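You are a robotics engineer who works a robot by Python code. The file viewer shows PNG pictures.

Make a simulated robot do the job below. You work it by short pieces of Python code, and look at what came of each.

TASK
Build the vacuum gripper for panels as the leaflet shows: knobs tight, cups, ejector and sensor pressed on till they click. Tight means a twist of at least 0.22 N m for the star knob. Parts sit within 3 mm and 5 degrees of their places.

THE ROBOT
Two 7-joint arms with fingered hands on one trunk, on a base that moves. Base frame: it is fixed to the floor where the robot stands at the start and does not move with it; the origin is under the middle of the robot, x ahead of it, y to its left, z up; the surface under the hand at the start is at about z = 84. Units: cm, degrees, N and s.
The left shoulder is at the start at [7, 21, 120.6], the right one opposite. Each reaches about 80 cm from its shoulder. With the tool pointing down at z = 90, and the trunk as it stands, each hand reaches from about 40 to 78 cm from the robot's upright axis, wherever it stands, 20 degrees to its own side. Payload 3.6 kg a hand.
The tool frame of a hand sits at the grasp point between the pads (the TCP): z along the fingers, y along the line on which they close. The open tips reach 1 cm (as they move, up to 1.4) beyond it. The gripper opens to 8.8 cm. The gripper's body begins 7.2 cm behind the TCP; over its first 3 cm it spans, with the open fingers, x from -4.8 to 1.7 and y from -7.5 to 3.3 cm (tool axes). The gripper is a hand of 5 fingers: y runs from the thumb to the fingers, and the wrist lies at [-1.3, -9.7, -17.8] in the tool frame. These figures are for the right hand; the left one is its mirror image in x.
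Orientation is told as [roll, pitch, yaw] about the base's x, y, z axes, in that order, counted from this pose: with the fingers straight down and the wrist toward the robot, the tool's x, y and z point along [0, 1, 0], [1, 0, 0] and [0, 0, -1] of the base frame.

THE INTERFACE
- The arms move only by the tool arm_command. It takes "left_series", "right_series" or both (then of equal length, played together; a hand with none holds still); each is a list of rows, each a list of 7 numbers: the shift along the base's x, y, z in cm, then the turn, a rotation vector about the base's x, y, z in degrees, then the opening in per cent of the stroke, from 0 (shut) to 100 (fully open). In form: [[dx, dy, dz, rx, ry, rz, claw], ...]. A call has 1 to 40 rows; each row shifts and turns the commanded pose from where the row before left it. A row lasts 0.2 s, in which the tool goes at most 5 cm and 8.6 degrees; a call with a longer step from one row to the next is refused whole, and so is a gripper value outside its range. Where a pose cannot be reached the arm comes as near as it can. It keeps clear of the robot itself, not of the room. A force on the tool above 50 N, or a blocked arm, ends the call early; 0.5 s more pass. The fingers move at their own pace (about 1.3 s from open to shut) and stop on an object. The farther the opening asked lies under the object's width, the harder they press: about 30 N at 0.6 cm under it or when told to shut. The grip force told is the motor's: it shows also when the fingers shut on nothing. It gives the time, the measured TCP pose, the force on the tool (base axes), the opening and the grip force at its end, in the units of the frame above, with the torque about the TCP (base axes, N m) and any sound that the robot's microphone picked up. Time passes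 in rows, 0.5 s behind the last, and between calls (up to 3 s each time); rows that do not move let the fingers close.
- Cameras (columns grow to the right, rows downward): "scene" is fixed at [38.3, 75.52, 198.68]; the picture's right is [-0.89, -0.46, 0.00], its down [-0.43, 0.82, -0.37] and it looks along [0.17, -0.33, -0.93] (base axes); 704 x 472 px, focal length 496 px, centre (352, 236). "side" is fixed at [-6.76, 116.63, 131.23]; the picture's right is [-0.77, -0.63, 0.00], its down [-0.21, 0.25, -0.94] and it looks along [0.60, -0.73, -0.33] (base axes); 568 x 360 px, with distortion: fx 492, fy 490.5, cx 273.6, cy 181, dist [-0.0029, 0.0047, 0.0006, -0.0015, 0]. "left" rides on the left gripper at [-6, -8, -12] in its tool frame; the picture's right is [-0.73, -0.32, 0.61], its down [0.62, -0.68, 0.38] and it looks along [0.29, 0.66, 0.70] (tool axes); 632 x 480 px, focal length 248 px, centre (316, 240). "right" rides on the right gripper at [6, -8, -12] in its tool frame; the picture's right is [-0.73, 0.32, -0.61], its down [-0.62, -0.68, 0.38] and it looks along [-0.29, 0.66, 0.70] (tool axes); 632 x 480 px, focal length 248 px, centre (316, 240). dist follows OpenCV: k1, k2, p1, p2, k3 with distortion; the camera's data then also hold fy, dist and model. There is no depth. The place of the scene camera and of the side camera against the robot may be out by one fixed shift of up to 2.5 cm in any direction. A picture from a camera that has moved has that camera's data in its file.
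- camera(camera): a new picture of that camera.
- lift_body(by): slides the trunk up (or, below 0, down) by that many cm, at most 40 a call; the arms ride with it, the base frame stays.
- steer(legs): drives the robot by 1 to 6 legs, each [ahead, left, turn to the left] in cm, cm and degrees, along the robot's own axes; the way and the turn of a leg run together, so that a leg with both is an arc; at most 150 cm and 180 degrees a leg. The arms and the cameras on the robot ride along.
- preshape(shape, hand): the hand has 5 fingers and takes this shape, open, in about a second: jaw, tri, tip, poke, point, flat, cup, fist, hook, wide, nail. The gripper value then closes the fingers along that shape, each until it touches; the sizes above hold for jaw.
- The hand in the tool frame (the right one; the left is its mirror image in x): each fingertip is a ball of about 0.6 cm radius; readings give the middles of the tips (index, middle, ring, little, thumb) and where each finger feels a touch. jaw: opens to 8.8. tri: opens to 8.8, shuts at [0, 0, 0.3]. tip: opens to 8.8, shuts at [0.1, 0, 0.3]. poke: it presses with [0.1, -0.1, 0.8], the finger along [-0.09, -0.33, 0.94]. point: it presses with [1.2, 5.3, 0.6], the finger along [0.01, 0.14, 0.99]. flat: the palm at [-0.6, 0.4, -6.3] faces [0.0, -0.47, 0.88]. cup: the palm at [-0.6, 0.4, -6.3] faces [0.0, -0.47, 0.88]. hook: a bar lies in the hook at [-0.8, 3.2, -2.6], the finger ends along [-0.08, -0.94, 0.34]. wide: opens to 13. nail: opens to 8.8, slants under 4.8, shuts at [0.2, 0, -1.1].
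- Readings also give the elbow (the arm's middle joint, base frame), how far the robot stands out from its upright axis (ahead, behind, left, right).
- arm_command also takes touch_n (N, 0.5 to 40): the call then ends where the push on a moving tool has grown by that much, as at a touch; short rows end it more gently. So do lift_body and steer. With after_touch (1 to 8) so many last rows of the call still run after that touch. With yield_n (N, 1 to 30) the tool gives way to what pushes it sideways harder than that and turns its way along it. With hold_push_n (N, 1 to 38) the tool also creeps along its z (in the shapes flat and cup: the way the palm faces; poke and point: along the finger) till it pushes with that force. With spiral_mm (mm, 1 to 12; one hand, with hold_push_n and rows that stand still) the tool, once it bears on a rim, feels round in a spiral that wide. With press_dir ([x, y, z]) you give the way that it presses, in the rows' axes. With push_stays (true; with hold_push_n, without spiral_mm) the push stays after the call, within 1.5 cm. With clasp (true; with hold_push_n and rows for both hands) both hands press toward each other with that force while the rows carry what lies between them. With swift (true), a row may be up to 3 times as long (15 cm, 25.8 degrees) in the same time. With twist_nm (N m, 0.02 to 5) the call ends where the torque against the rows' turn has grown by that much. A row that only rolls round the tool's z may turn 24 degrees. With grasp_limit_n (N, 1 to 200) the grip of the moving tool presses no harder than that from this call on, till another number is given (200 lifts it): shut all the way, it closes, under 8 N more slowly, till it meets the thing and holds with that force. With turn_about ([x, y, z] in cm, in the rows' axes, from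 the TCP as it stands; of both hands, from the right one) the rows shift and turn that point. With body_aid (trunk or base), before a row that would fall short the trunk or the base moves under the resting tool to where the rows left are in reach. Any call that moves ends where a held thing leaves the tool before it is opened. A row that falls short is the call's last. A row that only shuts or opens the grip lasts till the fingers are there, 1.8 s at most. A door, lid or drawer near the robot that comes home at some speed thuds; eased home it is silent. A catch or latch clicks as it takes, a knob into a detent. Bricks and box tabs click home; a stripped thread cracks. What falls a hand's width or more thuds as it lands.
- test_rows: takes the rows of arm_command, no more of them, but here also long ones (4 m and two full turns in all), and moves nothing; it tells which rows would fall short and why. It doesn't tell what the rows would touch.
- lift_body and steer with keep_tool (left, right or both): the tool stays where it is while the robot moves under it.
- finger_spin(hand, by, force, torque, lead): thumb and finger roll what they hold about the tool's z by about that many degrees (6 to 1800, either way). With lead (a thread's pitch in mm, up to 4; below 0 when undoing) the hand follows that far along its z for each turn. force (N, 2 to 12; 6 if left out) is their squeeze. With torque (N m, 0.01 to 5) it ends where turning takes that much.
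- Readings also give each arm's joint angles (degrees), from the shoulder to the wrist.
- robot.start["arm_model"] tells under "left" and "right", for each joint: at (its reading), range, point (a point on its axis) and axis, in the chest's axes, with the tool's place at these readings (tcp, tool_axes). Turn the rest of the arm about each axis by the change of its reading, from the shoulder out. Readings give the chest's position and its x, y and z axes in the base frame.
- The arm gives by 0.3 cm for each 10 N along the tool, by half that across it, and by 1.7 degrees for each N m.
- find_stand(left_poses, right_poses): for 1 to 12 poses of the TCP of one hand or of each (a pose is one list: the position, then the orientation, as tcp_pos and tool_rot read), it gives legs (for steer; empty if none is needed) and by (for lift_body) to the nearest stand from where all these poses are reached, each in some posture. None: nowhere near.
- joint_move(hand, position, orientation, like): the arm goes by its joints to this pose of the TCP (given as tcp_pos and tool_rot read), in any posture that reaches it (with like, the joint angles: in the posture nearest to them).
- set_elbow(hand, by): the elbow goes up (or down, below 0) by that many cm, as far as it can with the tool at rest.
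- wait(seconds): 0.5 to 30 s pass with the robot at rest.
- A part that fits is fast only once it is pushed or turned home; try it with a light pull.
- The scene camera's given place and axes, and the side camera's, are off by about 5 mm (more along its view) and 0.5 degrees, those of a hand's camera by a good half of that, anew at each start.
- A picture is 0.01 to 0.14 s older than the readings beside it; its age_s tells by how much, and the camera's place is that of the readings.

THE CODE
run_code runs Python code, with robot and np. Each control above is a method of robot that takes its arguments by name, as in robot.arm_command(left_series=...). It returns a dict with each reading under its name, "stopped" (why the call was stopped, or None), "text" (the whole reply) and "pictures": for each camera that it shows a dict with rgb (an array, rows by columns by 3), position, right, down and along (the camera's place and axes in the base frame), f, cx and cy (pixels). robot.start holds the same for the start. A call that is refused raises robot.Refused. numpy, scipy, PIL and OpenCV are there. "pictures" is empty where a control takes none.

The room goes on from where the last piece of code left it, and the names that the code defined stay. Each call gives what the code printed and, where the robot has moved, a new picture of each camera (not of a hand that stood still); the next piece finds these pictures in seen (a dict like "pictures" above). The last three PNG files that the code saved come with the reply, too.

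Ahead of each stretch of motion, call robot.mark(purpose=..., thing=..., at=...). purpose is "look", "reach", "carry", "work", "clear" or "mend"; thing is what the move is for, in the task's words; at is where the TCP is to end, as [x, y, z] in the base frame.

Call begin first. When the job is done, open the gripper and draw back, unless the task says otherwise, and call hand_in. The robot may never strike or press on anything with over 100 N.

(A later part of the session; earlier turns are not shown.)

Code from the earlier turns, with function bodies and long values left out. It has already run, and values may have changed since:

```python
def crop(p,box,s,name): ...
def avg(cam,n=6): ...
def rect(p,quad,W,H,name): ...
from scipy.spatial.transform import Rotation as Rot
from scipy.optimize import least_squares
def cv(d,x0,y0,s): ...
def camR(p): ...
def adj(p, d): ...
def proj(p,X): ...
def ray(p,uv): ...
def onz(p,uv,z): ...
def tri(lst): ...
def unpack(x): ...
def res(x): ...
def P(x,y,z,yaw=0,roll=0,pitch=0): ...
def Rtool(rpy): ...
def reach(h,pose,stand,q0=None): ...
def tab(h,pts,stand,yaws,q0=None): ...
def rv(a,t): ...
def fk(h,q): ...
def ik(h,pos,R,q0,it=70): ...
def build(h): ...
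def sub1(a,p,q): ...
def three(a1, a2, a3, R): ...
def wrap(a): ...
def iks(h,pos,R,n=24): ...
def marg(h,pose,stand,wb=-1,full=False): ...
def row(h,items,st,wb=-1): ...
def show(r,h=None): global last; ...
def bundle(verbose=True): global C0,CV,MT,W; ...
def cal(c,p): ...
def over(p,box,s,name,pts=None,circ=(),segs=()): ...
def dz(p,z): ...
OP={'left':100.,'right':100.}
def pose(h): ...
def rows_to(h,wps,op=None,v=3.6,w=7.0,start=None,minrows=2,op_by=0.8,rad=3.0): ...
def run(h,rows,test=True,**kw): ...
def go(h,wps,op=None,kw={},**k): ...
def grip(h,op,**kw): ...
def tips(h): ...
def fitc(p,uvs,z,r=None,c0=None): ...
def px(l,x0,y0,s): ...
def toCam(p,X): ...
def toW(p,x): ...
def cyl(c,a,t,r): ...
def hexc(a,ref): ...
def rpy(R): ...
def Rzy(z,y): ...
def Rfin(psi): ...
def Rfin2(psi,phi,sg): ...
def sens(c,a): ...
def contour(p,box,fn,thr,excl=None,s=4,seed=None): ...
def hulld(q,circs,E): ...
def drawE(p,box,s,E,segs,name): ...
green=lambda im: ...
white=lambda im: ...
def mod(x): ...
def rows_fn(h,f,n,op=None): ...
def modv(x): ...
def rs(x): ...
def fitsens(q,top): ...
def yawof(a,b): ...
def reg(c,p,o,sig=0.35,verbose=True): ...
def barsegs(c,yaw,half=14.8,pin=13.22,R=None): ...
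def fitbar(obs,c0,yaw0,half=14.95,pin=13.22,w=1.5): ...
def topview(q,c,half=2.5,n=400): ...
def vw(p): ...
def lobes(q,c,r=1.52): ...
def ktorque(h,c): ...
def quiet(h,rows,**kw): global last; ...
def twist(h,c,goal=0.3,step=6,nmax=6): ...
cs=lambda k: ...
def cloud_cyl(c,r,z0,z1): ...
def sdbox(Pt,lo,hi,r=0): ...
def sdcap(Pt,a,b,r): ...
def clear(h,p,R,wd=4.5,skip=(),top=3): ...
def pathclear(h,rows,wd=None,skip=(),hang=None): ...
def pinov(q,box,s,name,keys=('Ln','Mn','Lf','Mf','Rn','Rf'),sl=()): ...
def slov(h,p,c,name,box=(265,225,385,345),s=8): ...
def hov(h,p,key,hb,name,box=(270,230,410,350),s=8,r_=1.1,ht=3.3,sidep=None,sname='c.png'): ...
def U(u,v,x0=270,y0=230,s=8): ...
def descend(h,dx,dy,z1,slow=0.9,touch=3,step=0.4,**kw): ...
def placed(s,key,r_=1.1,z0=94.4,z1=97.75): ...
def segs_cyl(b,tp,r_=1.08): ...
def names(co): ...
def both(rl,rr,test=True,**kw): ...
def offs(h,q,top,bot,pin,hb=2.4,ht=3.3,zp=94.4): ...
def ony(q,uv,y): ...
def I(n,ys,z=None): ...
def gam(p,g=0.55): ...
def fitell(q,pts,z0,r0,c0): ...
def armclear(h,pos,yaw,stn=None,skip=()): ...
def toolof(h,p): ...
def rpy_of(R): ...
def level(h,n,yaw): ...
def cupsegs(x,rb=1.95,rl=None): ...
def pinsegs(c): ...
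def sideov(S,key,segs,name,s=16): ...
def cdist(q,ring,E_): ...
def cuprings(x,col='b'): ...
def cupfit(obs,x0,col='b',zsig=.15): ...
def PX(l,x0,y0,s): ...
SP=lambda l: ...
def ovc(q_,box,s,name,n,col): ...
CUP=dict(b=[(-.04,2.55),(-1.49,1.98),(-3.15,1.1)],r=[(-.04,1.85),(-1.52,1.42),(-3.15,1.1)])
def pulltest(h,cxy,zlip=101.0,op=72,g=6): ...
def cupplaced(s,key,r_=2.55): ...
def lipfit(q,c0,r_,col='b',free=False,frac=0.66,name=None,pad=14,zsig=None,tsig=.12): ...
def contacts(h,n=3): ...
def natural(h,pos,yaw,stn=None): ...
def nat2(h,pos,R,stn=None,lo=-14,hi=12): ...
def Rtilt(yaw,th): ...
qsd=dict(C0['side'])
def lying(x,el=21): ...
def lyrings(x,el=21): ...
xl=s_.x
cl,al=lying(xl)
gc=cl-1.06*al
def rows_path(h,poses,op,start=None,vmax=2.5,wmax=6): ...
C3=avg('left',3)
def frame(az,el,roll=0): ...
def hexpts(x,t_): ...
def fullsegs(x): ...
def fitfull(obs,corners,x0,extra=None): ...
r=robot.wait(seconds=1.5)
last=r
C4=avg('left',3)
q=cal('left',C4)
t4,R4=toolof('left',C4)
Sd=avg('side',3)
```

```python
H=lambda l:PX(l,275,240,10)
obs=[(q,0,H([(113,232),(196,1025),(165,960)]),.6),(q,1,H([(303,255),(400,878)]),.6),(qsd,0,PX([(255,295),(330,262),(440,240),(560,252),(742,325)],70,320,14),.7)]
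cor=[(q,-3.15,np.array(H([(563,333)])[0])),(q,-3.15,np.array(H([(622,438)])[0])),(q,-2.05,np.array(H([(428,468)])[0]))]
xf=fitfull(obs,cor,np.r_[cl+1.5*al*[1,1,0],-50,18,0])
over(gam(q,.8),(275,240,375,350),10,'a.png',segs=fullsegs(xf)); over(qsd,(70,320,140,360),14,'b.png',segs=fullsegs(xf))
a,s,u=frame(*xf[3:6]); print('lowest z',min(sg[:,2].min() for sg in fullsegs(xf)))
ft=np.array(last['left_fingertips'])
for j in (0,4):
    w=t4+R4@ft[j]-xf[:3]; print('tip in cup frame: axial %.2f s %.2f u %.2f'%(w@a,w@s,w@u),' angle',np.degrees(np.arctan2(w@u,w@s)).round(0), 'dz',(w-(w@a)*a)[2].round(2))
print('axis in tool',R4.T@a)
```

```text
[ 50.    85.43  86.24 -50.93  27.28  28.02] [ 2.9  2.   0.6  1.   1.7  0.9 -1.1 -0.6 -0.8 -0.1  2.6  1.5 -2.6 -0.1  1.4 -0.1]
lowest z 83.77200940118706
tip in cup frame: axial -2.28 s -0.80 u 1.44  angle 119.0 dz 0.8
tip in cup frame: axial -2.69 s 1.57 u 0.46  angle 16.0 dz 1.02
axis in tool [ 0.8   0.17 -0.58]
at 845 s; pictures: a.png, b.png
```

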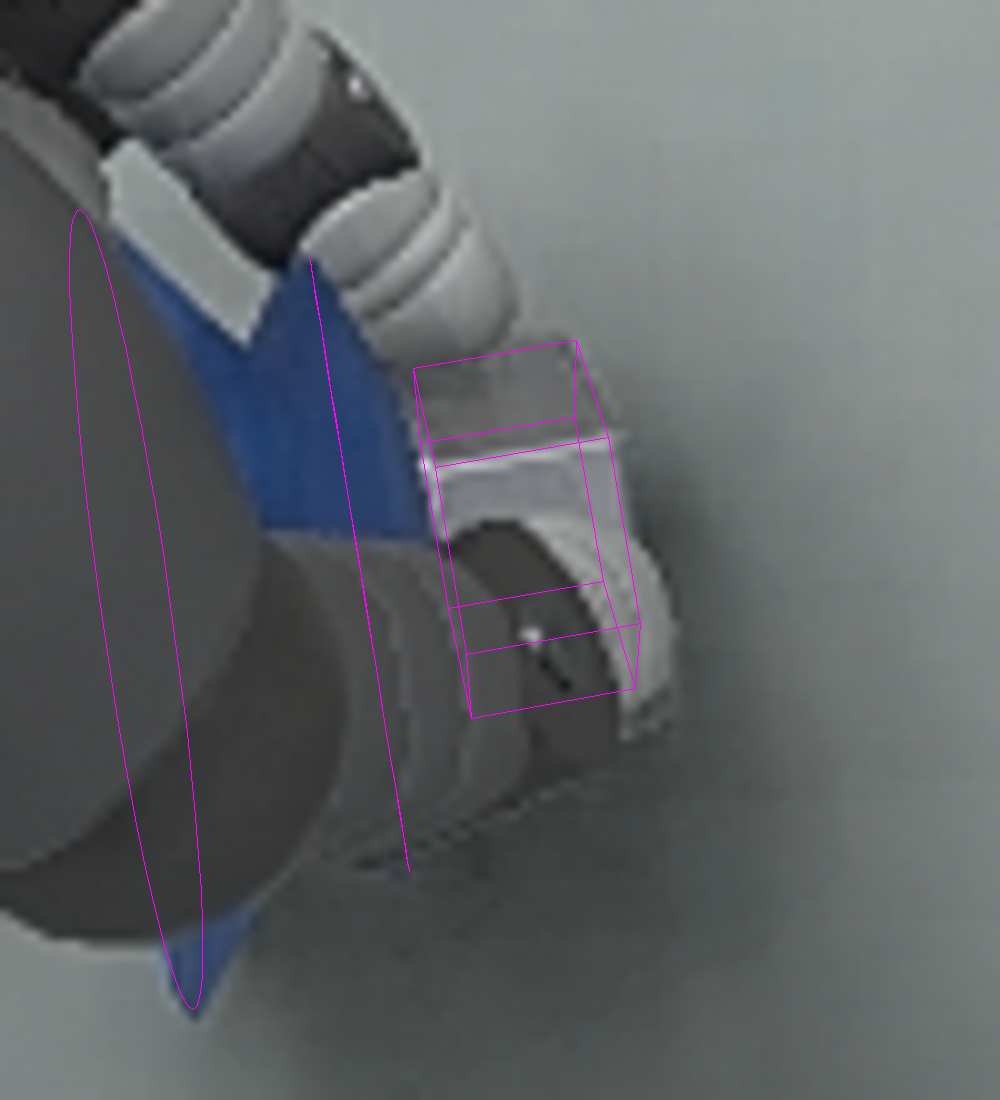

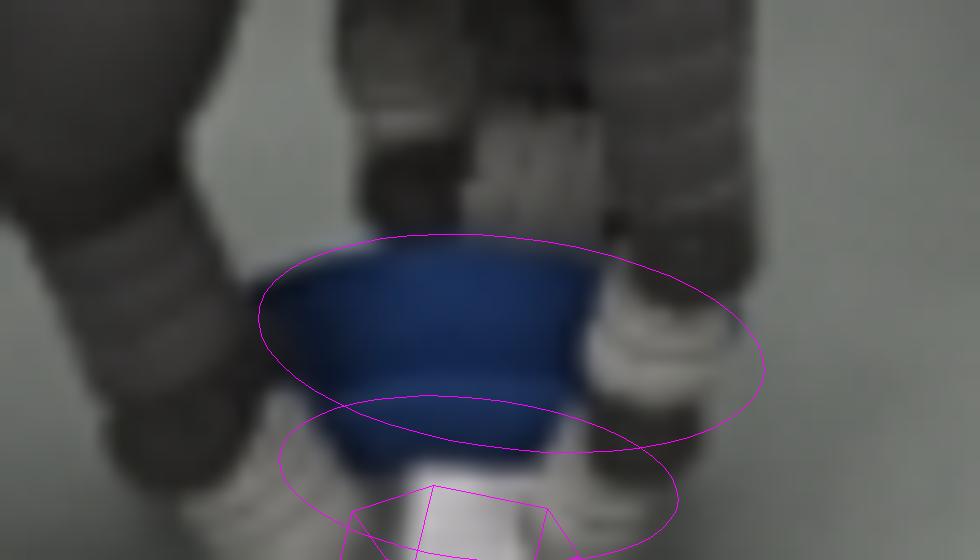

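```python
for hz in (40,55,70,85,100):
    hv=np.array([np.cos(np.radians(hz)),np.sin(np.radians(hz)),0])
    for c_ in ((52,88),(56,86)):
        pos=np.r_[c_,86.2]+2*hv
        print(hz,c_,[(th,)+(lambda m:(m[0],tuple(m[1].astype(int)),int(m[2][2])) if m else (None,))(nat2('left',pos,Rtilt(hz-90,th),lo=-16)) for th in (0,30,58)])
```

```text
40 (52, 88) [(0, 37, (np.int64(42), np.int64(70), np.int64(-63), np.int64(107), np.int64(84), np.int64(-41), np.int64(-23)), 112), (30, 26, (np.int64(64), np.int64(63), np.int64(-89), np.int64(81), np.int64(134), np.int64(-55), np.int64(-48)), 113), (58, -1, (np.int64(66), np.int64(47), np.int64(-105), np.int64(47), np.int64(165), np.int64(-83), np.int64(-56)), 111)]
40 (56, 86) [(0, 44, (np.int64(65), np.int64(64), np.int64(-89), np.int64(99), np.int64(89), np.int64(-36), np.int64(-22)), 114), (30, 23, (np.int64(66), np.int64(55), np.int64(-90), np.int64(72), np.int64(134), np.int64(-57), np.int64(-47)), 113), (58, -10, (np.int64(66), np.int64(33), np.int64(-108), np.int64(26), np.int64(170), np.int64(-91), np.int64(-56)), 109)]
55 (52, 88) [(0, 31, (np.int64(23), np.int64(69), np.int64(-43), np.int64(113), np.int64(63), np.int64(-45), np.int64(2)), 110), (30, 35, (np.int64(46), np.int64(69), np.int64(-70), np.int64(91), np.int64(122), np.int64(-45), np.int64(-30)), 112), (58, 12, (np.int64(47), np.int64(58), np.int64(-72), np.int64(64), np.int64(150), np.int64(-69), np.int64(-42)), 108)]
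55 (56, 86) [(0, 38, (np.int64(51), np.int64(66), np.int64(-73), np.int64(106), np.int64(65), np.int64(-40), np.int64(7)), 112), (30, 35, (np.int64(55), np.int64(61), np.int64(-77), np.int64(83), np.int64(123), np.int64(-46), np.int64(-29)), 111), (58, 10, (np.int64(52), np.int64(50), np.int64(-76), np.int64(54), np.int64(150), np.int64(-71), np.int64(-41)), 108)]
70 (52, 88) [(0, 25, (np.int64(12), np.int64(64), np.int64(-31), np.int64(118), np.int64(46), np.int64(-52), np.int64(23)), 107), (30, 43, (np.int64(21), np.int64(70), np.int64(-43), np.int64(101), np.int64(103), np.int64(-37), np.int64(-7)), 110), (58, 25, (np.int64(19), np.int64(61), np.int64(-39), np.int64(79), np.int64(137), np.int64(-56), np.int64(-29)), 106)]
70 (56, 86) [(0, 32, (np.int64(51), np.int64(66), np.int64(-75), np.int64(111), np.int64(47), np.int64(-44), np.int64(36)), 112), (30, 49, (np.int64(50), np.int64(67), np.int64(-74), np.int64(94), np.int64(110), np.int64(-32), np.int64(-8)), 112), (58, 25, (np.int64(31), np.int64(56), np.int64(-49), np.int64(72), np.int64(138), np.int64(-55), np.int64(-28)), 105)]
85 (52, 88) [(0, 21, (np.int64(24), np.int64(69), np.int64(-49), np.int64(122), np.int64(32), np.int64(-56), np.int64(53)), 110), (30, 34, (np.int64(-4), np.int64(62), np.int64(-13), np.int64(110), np.int64(74), np.int64(-40), np.int64(20)), 105), (58, 26, (np.int64(2), np.int64(64), np.int64(-26), np.int64(92), np.int64(137), np.int64(-37), np.int64(-22)), 106)]
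85 (56, 86) [(0, 28, (np.int64(68), np.int64(66), np.int64(-97), np.int64(115), np.int64(34), np.int64(-50), np.int64(67)), 115), (30, 40, (np.int64(12), np.int64(60), np.int64(-28), np.int64(104), np.int64(72), np.int64(-40), np.int64(24)), 105), (58, 27, (np.int64(17), np.int64(61), np.int64(-40), np.int64(87), np.int64(137), np.int64(-35), np.int64(-20)), 106)]
100 (52, 88) [(0, 18, (np.int64(67), np.int64(71), np.int64(-99), np.int64(125), np.int64(25), np.int64(-62), np.int64(86)), 115), (30, 26, (np.int64(-12), np.int64(62), np.int64(-11), np.int64(118), np.int64(48), np.int64(-38), np.int64(53)), 106), (58, 40, (np.int64(-17), np.int64(60), np.int64(-9), np.int64(104), np.int64(118), np.int64(-22), np.int64(-2)), 105)]
100 (56, 86) [(0, 22, (np.int64(83), np.int64(61), np.int64(-116), np.int64(118), np.int64(29), np.int64(-59), np.int64(92)), 117), (30, 31, (np.int64(7), np.int64(61), np.int64(-27), np.int64(112), np.int64(46), np.int64(-40), np.int64(57)), 105), (58, 37, (np.int64(64), np.int64(72), np.int64(-109), np.int64(99), np.int64(-119), np.int64(-17), np.int64(-102)), 115)]
at 845 s; pictures: none, as the robot has not moved
```

```python
robot.mark(purpose='mend',thing='blue cup',at=[53,88,86.1])
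p,Rn_=pose('left'); e0=rpy_of(Rn_)
ps=[(p+np.array([4.5*f,1.0*f,0]),Rot.from_rotvec([0,0,130*f],degrees=True).as_matrix()@Rn_) for f in np.linspace(.05,1,20)]
rows=rows_path('left',ps,0,wmax=6)
print(len(rows),pathclear('left',rows,wd=2.2))
r=run('left',rows,touch_n=6); tips('left'); print(r['left_elbow'])
C5=avg('left',3); q=cal('left',C5); t4,R4=toolof('left',C5); Sd=avg('side',3); qsd['rgb']=Sd['rgb']
crop(gam(C5,.8),(275,240,375,350),10,'a.png'); crop(Sd,(50,300,140,360),11,'b.png')
```

```text
25 [(4.5, 'barL'), (5.1, 'beam'), (5.4, 'Ln'), (10.1, 'knobL')]
t 850.4 stopped: stopped in row 25 (left hand): the held thing left the tool; the commanded pose is now the measured one
  left [52.63, 88.18, 86.27] [-8.1, 0.1, -0.1] F [-0.6, 0.4, 0.9] T [0.03, 0.02, 0.03] w 0.0 g 2.6 q [72.5, 73.2, -105.0, 122.8, 29.5, -44.2, 79.6]
  > left joints allow a turn about the tool's z of: [20.0, -120.0]
  > stopped in row 25 (left hand): the held thing left the tool; the commanded pose is now the measured one
  tips [[-0.13, 0.37, 0.32], [0.67, -0.47, -4.1], [2.04, -0.62, -4.68], [3.05, -0.79, -5.22], [0.02, -0.72, 0.34]] [('left_touch', [[0.34, 0.93, -1.31], [0.53, 0.04, -2.06], None, None, None])]
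[25.28, 111.82, 116.01]
at 850 s; pictures: scene, left, side, a.png, b.png
```

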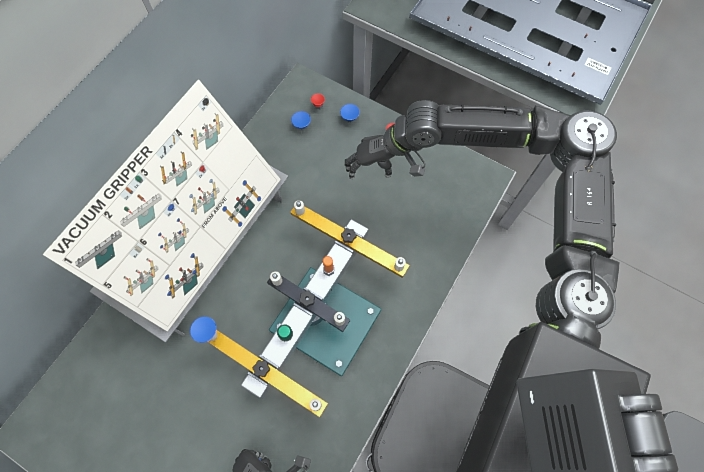

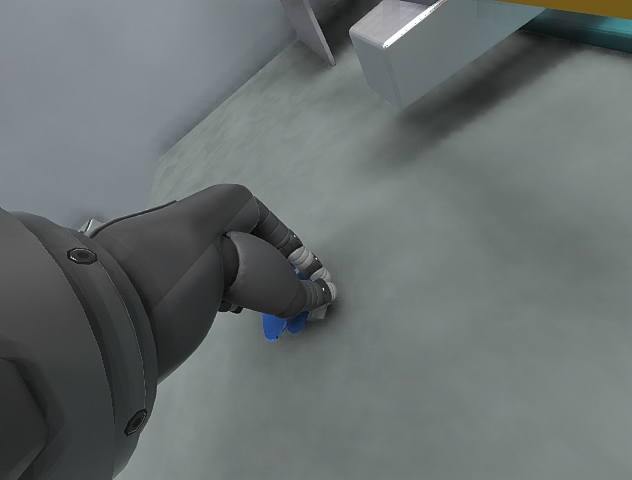

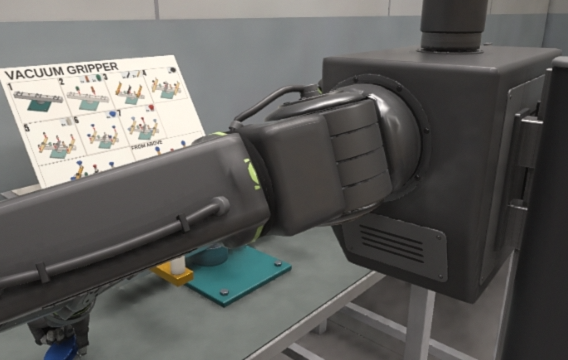

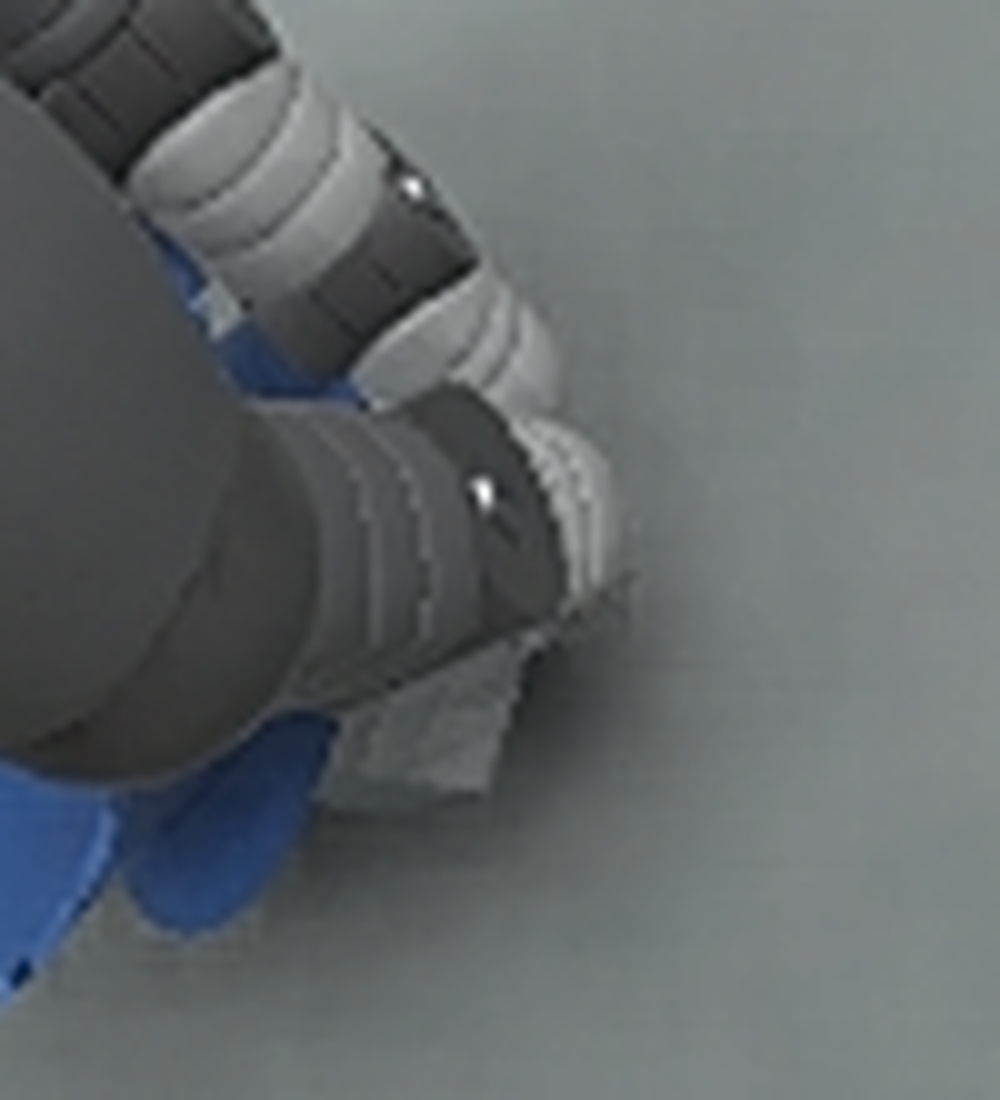

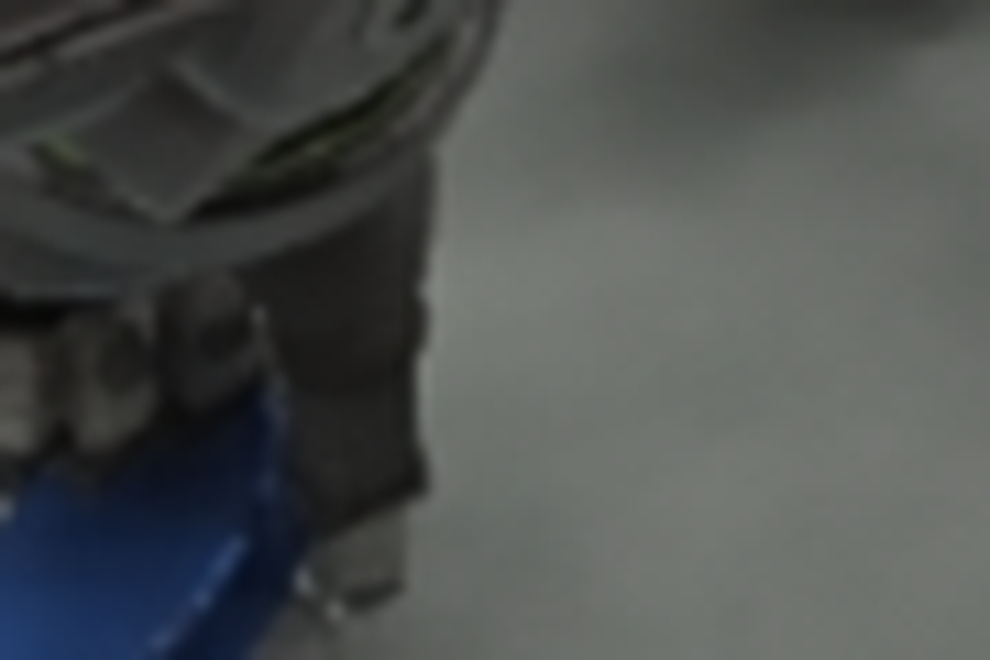

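```python
p=pose('left')[0]
rows=[[0,0,.3,0,0,0,0],[0,0,.5,0,0,0,0],[0,0,.8,0,0,0,0]]+rows_path('left',[(p+[0,1,5],Rtilt(0,14)),(p+[0,6,8],Rtilt(0,30))],0,start=(p+[0,0,1.6],pose('left')[1]),vmax=2)
r=run('left',rows)
r=robot.preshape(shape='tri',hand='left'); OP['left']=100; show(r,'left')
C6=avg('left',3); q=cal('left',C6); Sd=avg('side',3); qsd['rgb']=Sd['rgb']; Sc=avg('scene',2)
crop(gam(C6,.8),(300,220,460,380),6,'a.png'); crop(Sd,(30,300,120,360),11,'b.png')
```

```text
t 853.2 stopped: None
  left [52.7, 94.27, 94.19] [-30.2, 0.0, 0.1] F [0.3, 0.3, 0.7] T [0.02, -0.04, -0.03] w 0.0 g 6.2 q [79.2, 90.1, -101.3, 115.6, 92.0, -24.4, 28.4]
  > left joints allow a turn about the tool's z of: [0.0, 0.0]
t 854.1 stopped: None
  left [52.69, 94.25, 94.18] [-30.2, 0.1, 0.1] F [-0.5, 0.5, 0.0] T [0.01, 0.0, 0.03] w 8.18 g 0.0 q [79.2, 90.1, -101.3, 115.6, 91.9, -24.4, 28.5]
at 854 s; pictures: scene, left, side, a.png, b.png
```

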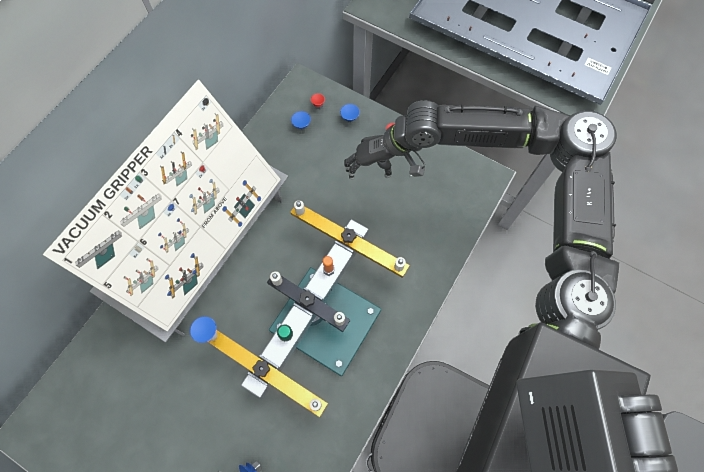

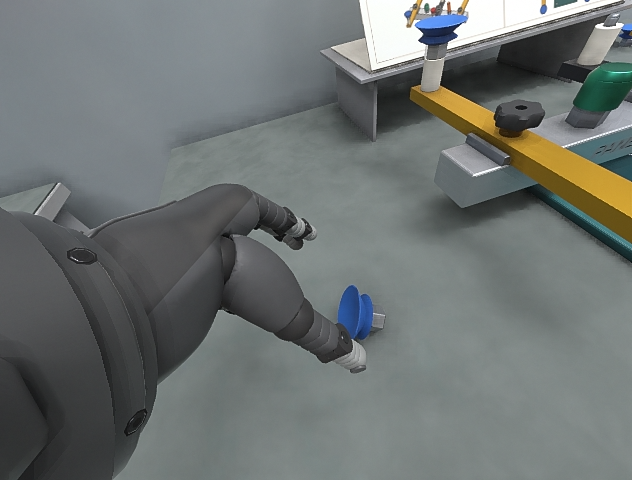

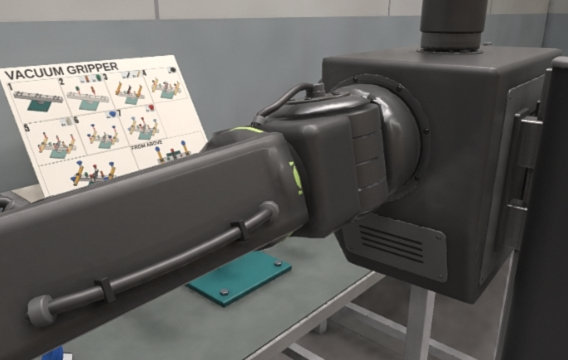

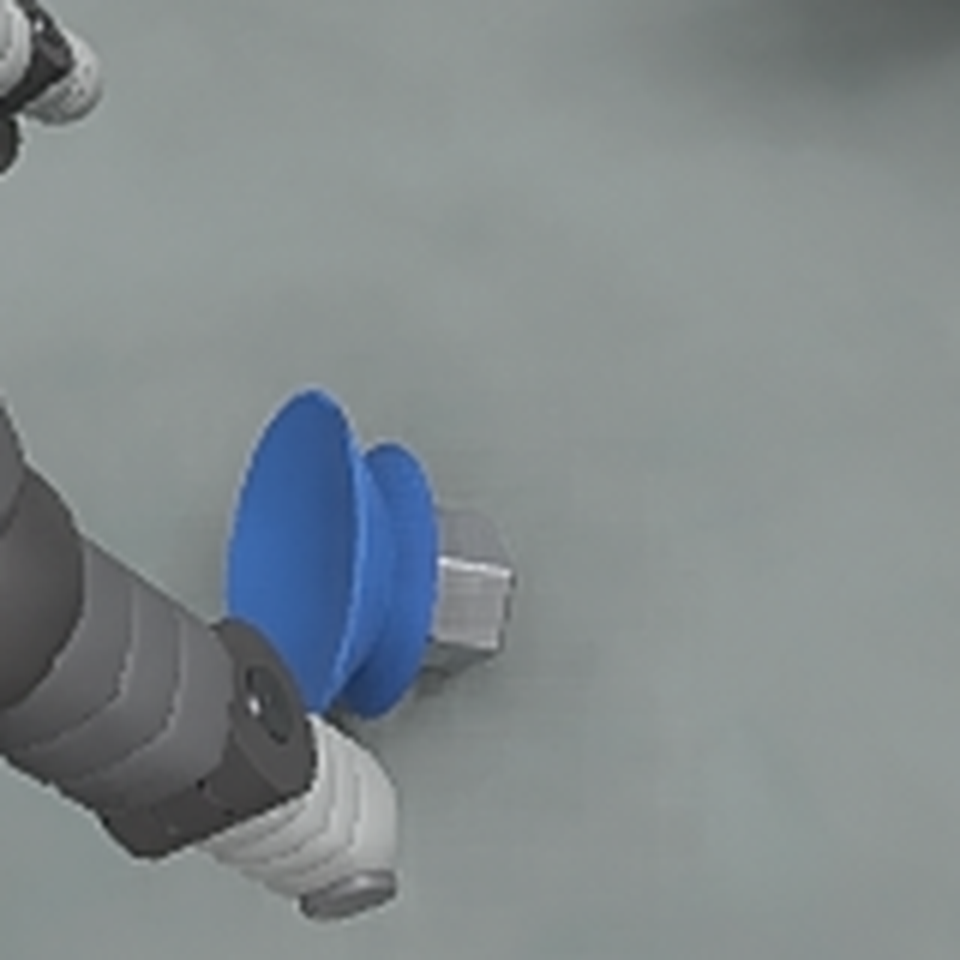

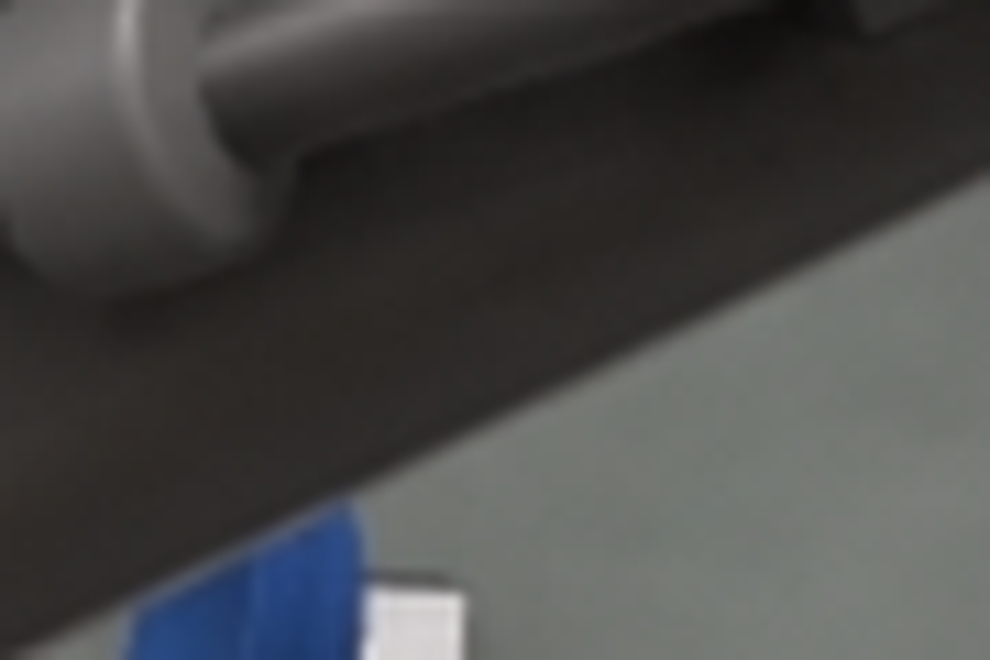

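```python
H=lambda l:PX(l,300,220,6)
def fitly(q,lip,bel,hexp,x0):
    def res(x):
        R_=lyrings(x,x[3]); return np.r_[cdist(q,R_[0],np.array(lip)),cdist(q,R_[1],np.array(bel)),cdist(q,R_[2],np.array(hexp))*.4,(x[3]-22)/4]
    s_=least_squares(res,x0); print(s_.x,s_.fun.round(1)); return s_.x
xl=fitly(q,H([(312,388),(270,420),(240,500),(227,580),(345,415),(362,500),(360,600),(338,680)]),H([(388,441),(425,470),(439,550),(430,640),(400,705),(370,719)]),H([(515,572),(502,648),(478,515)]),[53,91,60,22])
over(gam(q,.8),(300,220,460,380),6,'a.png',segs=lyrings(xl,xl[3]))
cl,al=lying(xl,xl[3]); hz=xl[2]; print(cl,al)
for dy in (0,10,20):
  for th in (45,52,58,64):
    Rp=Rtilt(hz-90+dy,th); pp=cl-1.0*al-0.3*Rp[:,2]; m=nat2('left',pp,Rp,lo=-16); print(dy,th,m, 'wrist z',(pp+Rp@[1.3,-9.7,-17.8]).round(1))
```

```text
[53.33 92.53 70.2  26.21] [ 0.6  0.4  0.2  0.5  0.5 -0.1  0.2 -0.1  0.4  0.3 -0.3 -0.   0.5  1.   0.1  0.2  0.1  1.1]
[53.33 92.53 86.29] [0.3  0.84 0.44]
0 45 (32, array([ 19.,  65., -39.,  85., 127., -49., -25.]), array([ 21., 110., 108.])) wrist z [ 48.5 107.9  97.7]
0 52 (26, array([ 20.,  63., -38.,  79., 133., -54., -29.]), array([ 22., 110., 107.])) wrist z [ 49.  109.1  96. ]
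0 58 (21, array([ 20.,  60., -38.,  74., 138., -59., -30.]), array([ 23., 109., 106.])) wrist z [ 49.3 110.1  94.3]
0 64 (16, array([ 21.,  57., -38.,  68., 142., -65., -31.]), array([ 23., 108., 105.])) wrist z [ 49.6 110.8  92.6]
10 45 (41, array([  9.,  67., -31.,  93., 123., -38., -16.]), array([ 19., 111., 108.])) wrist z [ 45.8 106.9  97.7]
10 52 (34, array([  4.,  60., -21.,  88., 123., -47., -18.]), array([ 18., 109., 105.])) wrist z [ 46.  108.2  96. ]
10 58 (25, array([ 10.,  63., -31.,  83., 138., -47., -26.]), array([ 20., 110., 106.])) wrist z [ 46.2 109.1  94.3]
10 64 (20, array([ 10.,  60., -31.,  78., 144., -52., -29.]), array([ 20., 109., 105.])) wrist z [ 46.3 109.9  92.6]
20 45 (44, array([ -6.,  63., -15., 100., 105., -32.,   2.]), array([ 16., 110., 106.])) wrist z [ 43.3 105.4  97.7]
20 52 (45, array([ -5.,  61., -14.,  95., 118., -35.,  -8.]), array([ 16., 110., 105.])) wrist z [ 43.3 106.7  96. ]
20 58 (25, array([ -1.,  64., -23.,  91., 138., -34., -22.]), array([ 17., 110., 106.])) wrist z [ 43.3 107.7  94.3]
20 64 (18, array([ -0.,  62., -24.,  87., 146., -39., -27.]), array([ 17., 110., 105.])) wrist z [ 43.3 108.5  92.6]
at 854 s; pictures: a.png
```

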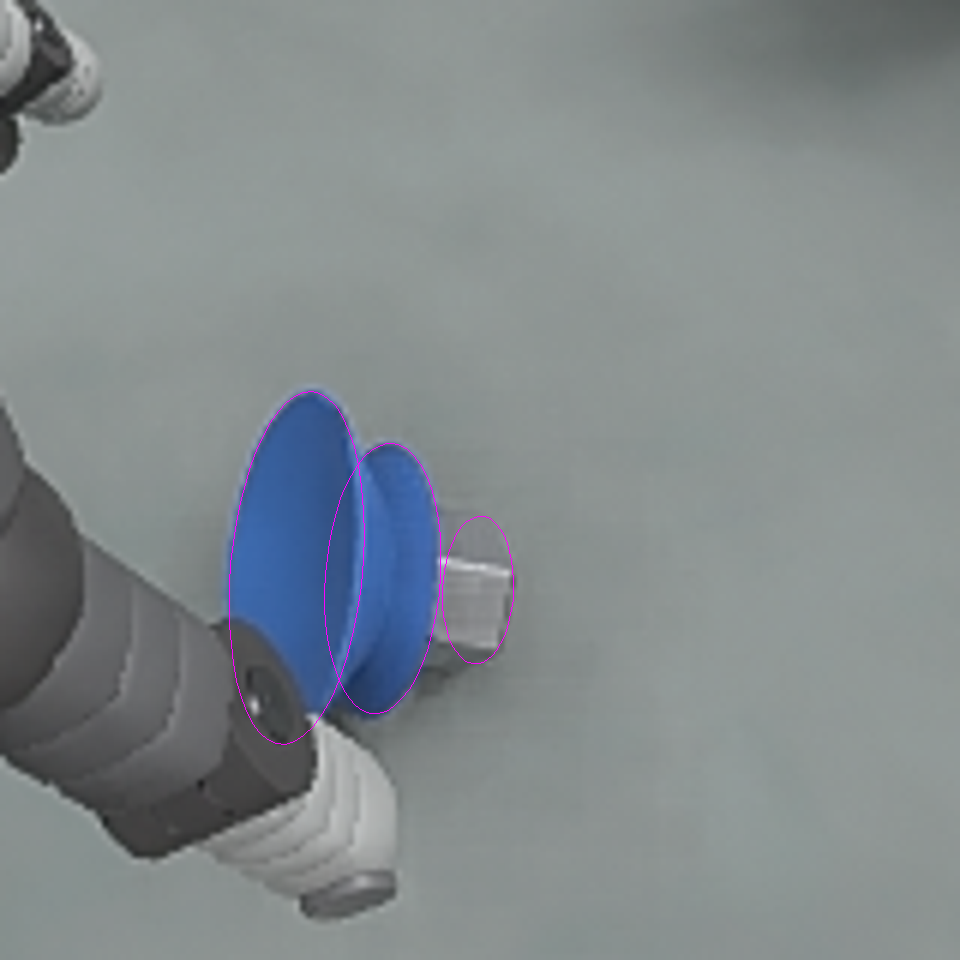

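```python
robot.mark(purpose='mend',thing='blue cup',at=[53.1,92.0,86.1])
Rp=Rtilt(hz-90,56); pp=cl-0.9*al-0.3*Rp[:,2]; off=pose('left')[0]-toolof('left',C6)[0]
rows=rows_path('left',[(pp+off-5.5*Rp[:,2]+[0,0,1],Rtilt(hz-90+2,52)),(pp+off-3*Rp[:,2],Rp),(pp+off,Rp)],76,vmax=1.2,wmax=5)
r=run('left',rows,touch_n=4); tips('left'); print(r['left_elbow'])
C7=avg('left',3); q=cal('left',C7); t7,R7=toolof('left',C7); print(R7.T@(cl-t7),R7.T@al)
over(gam(q,.8),(270,215,410,355),7,'a.png',segs=lyrings(xl,xl[3]))
```

```text
t 859.4 stopped: None
  left [53.39, 91.98, 86.01] [-55.9, -0.2, -19.6] F [-0.5, -0.1, -1.0] T [0.03, 0.0, 0.01] w 6.58 g 0.1 q [43.7, 68.7, -76.1, 77.4, 160.5, -50.2, -43.6]
  > left joints allow a turn about the tool's z of: [30.0, -130.0]
  tips [[-0.63, 4.01, 0.32], [0.77, 3.93, 0.35], [2.06, -0.56, -4.65], [2.98, -0.74, -5.22], [-0.02, -3.99, 0.24]] []
[24.54, 111.05, 111.15]
[ 0.07  0.06 -0.63] [ 0.14  0.   -0.99]
at 859 s; pictures: scene, left, side, a.png
```

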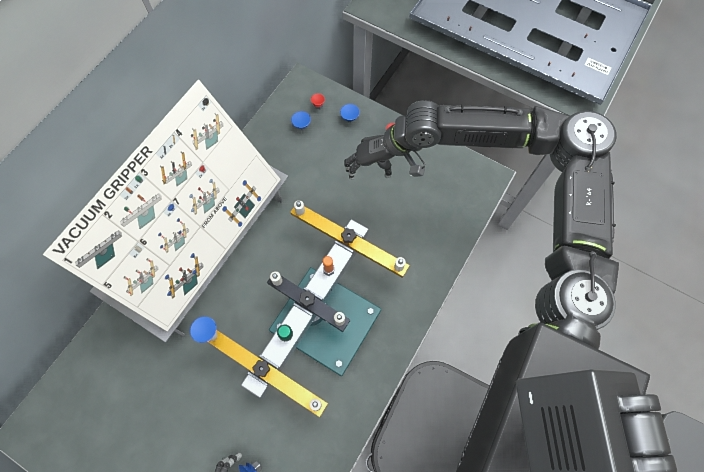

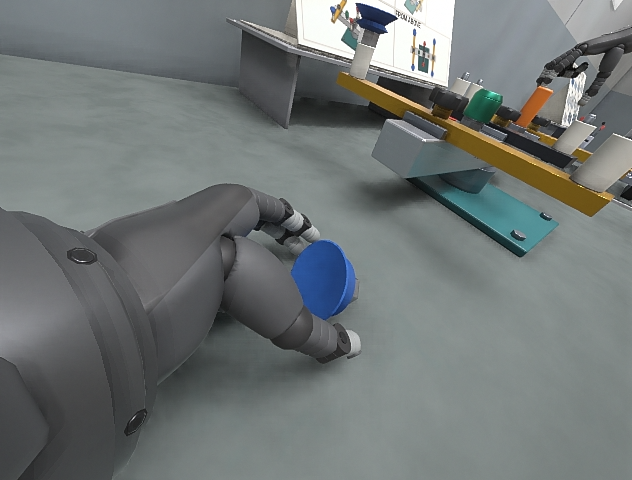

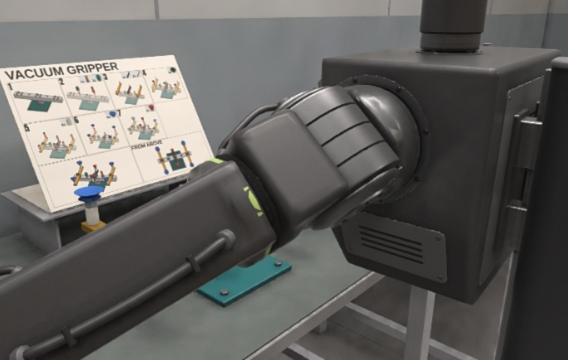

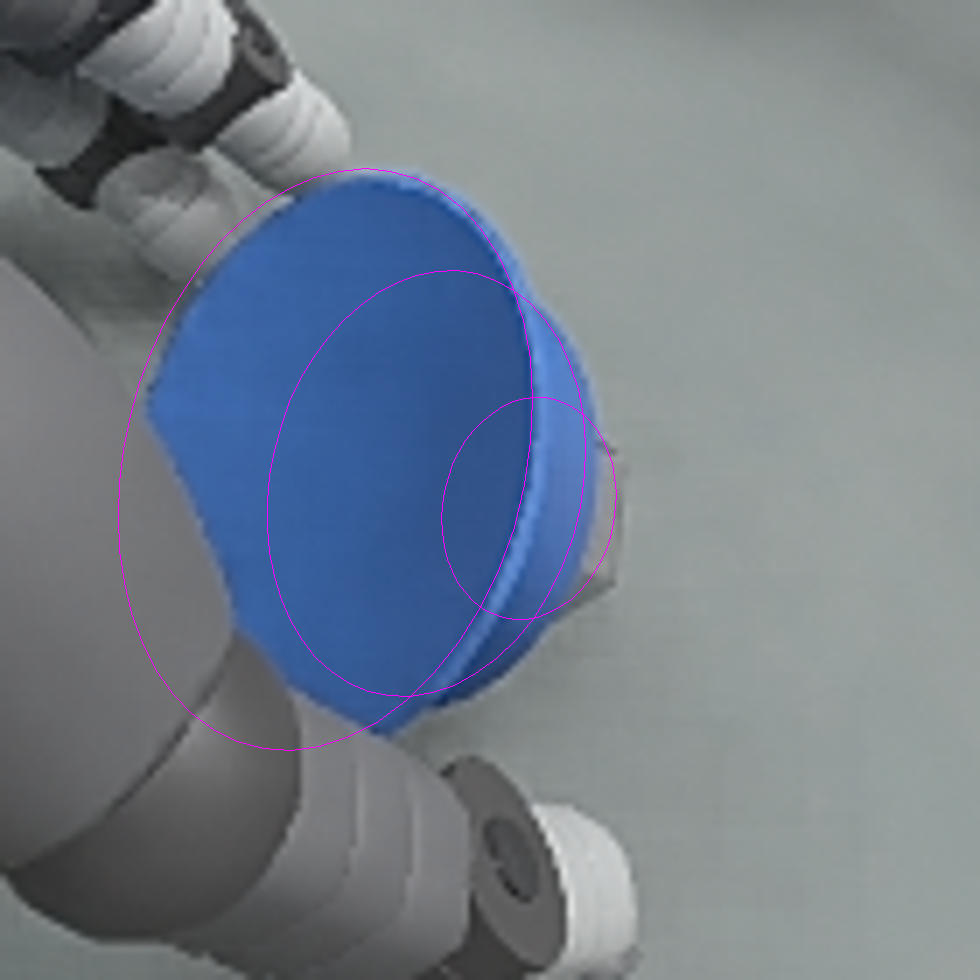

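```python
r=run('left',[[0,0,0,0,0,0,66],[0,0,0,0,0,0,0]],test=False,grasp_limit_n=8); tips('left')
C8=avg('left',2); q=cal('left',C8); t8,R8=toolof('left',C8)
crop(gam(C8,.8),(270,225,410,345),8,'a.png')
rows=rows_path('left',[(pose('left')[0]+[0,0,2.0],Rtilt(hz-90-4,50))],0,vmax=1.0)
r=run('left',rows); tips('left')
C9=avg('left',2); crop(gam(C9,.8),(270,225,410,345),8,'b.png')
```

```text
t 861.4 stopped: None
  left [53.36, 91.98, 85.99] [-55.9, -0.2, -19.6] F [-0.7, -0.4, 0.8] T [0.01, 0.02, 0.0] w 3.63 g 7.8 q [43.6, 68.7, -76.0, 77.4, 160.6, -50.2, -43.6]
  > left joints allow a turn about the tool's z of: [30.0, -130.0]
  tips [[-0.66, 2.51, 0.29], [0.8, 2.42, 0.27], [2.12, -0.56, -4.96], [2.98, -0.7, -5.25], [0.01, -2.37, 0.3]] [('left_touch', [[-0.75, 2.63, -1.19], [0.74, 2.02, 0.06], None, None, [-0.13, -1.87, -0.19]])]
t 863.1 stopped: None
  left [53.22, 91.97, 87.88] [-49.9, 0.1, -24.0] F [0.1, -0.3, 0.2] T [0.01, 0.01, 0.01] w 3.01 g 8.1 q [42.1, 70.2, -68.5, 81.8, 147.6, -51.0, -36.5]
  > left joints allow a turn about the tool's z of: [30.0, -130.0]
  tips [[-0.74, 2.05, 0.29], [0.78, 1.69, 0.13], [2.13, -0.46, -5.39], [3.16, -0.57, -5.86], [0.02, -1.95, 0.26]] [('left_touch', [[-0.73, 2.65, -2.08], [0.48, 1.78, -0.03], None, None, [0.06, -2.36, -1.61]])]
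at 863 s; pictures: scene, left, side, a.png, b.png
```

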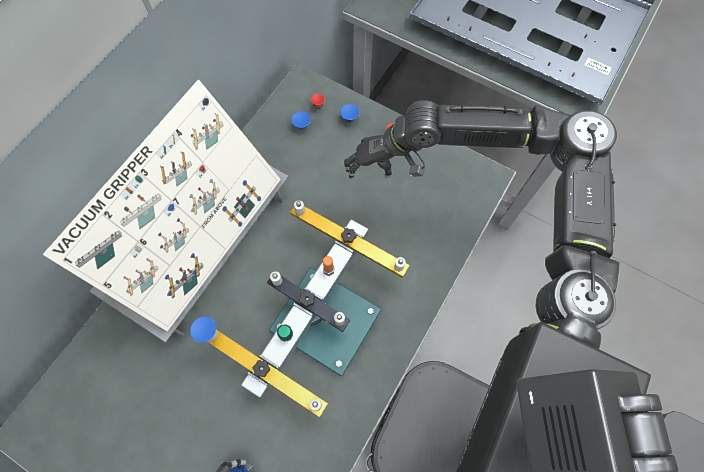

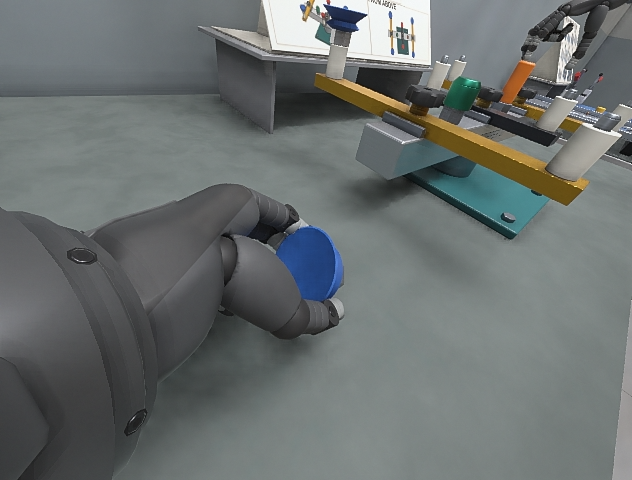

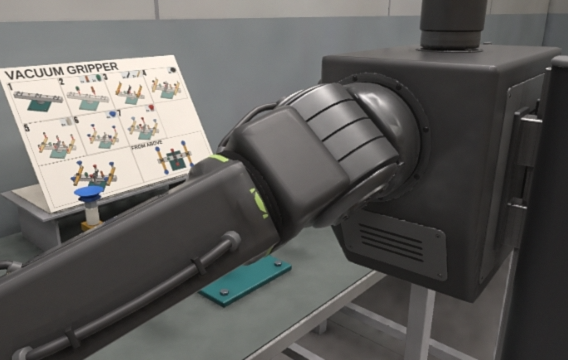

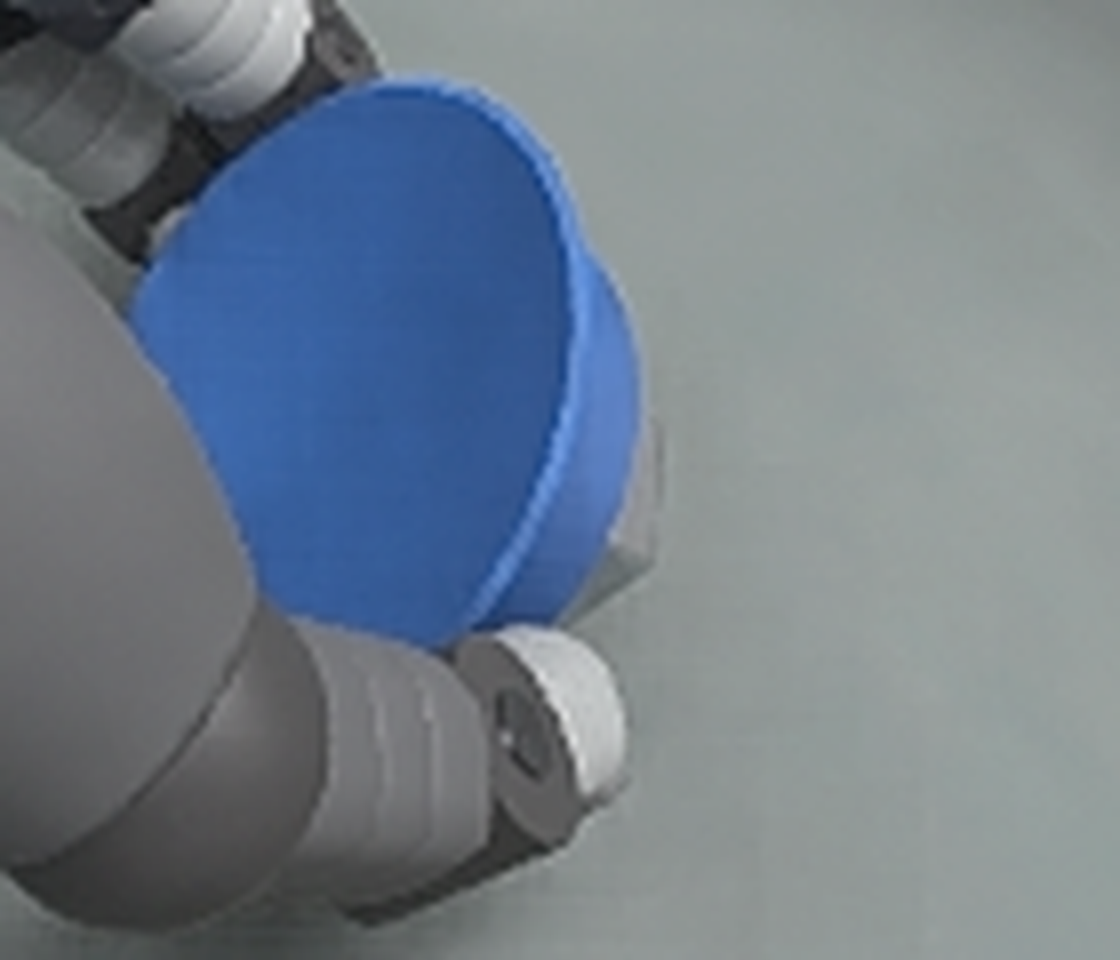

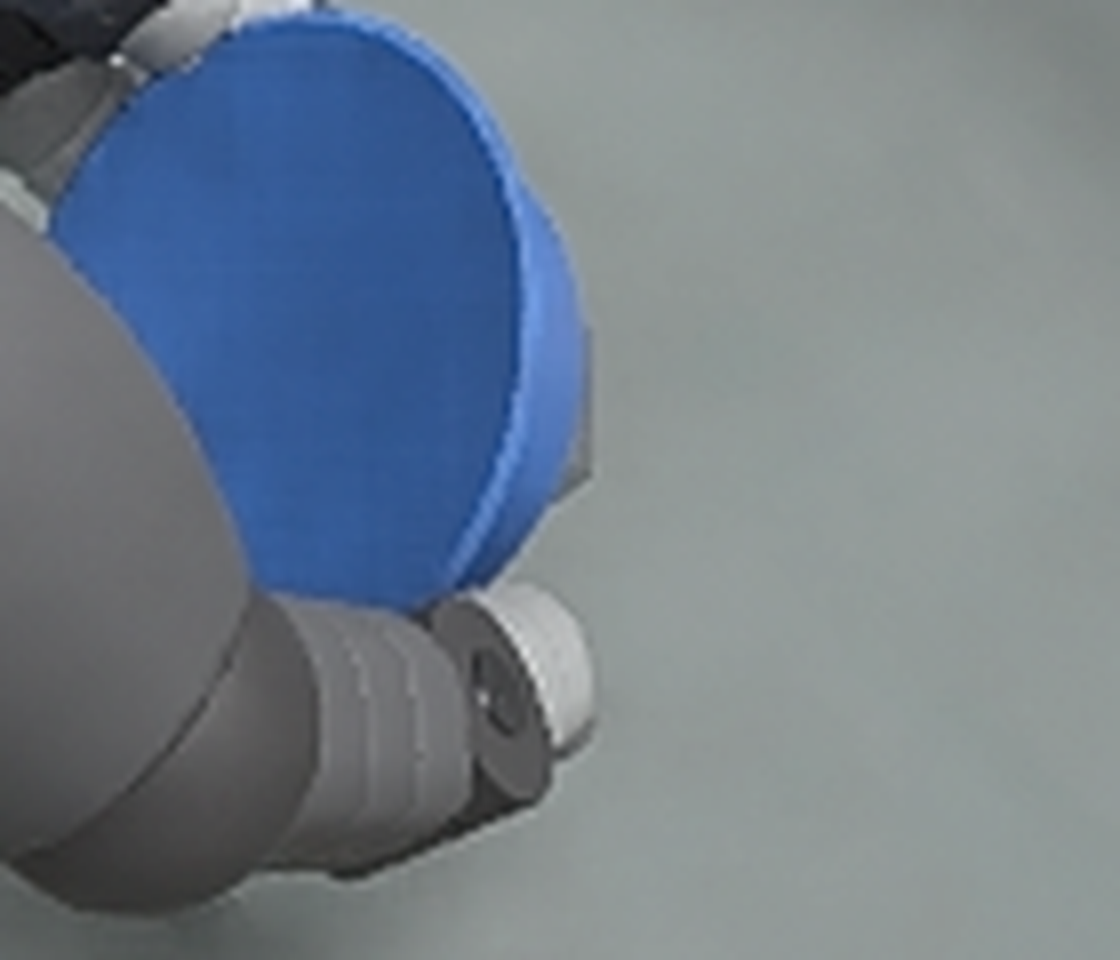

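```python
p=pose('left')[0]
rows=rows_path('left',[(p+[0,-1,-.2],Rtilt(-35,25)),(p+[0,-2,-.6],Rtilt(-48,0))],0,wmax=7)
r=run('left',rows,grasp_limit_n=4); tips('left')
C10=avg('left',2); q=cal('left',C10); t,R_=toolof('left',C10); Sd=avg('side',2)
crop(gam(C10,.8),(255,210,395,330),8,'b.png'); crop(Sd,(20,290,130,360),9,'c.png')
```

```text
t 865.6 stopped: None
  left [53.23, 90.01, 87.3] [-0.5, -0.1, -47.9] F [-0.1, -0.4, 0.4] T [-0.01, -0.01, 0.04] w 3.09 g 3.8 q [53.5, 74.6, -76.7, 109.7, 85.4, -36.7, -19.0]
  > left joints allow a turn about the tool's z of: [130.0, -80.0]
  tips [[-0.71, 2.21, 0.33], [0.79, 1.85, 0.18], [2.1, -0.41, -5.3], [3.08, -0.59, -5.69], [0.0, -2.2, 0.26]] [('left_touch', [[-0.77, 2.66, -2.16], None, None, None, [-0.11, -2.24, -1.57]])]
at 866 s; pictures: scene, left, side, b.png, c.png
```

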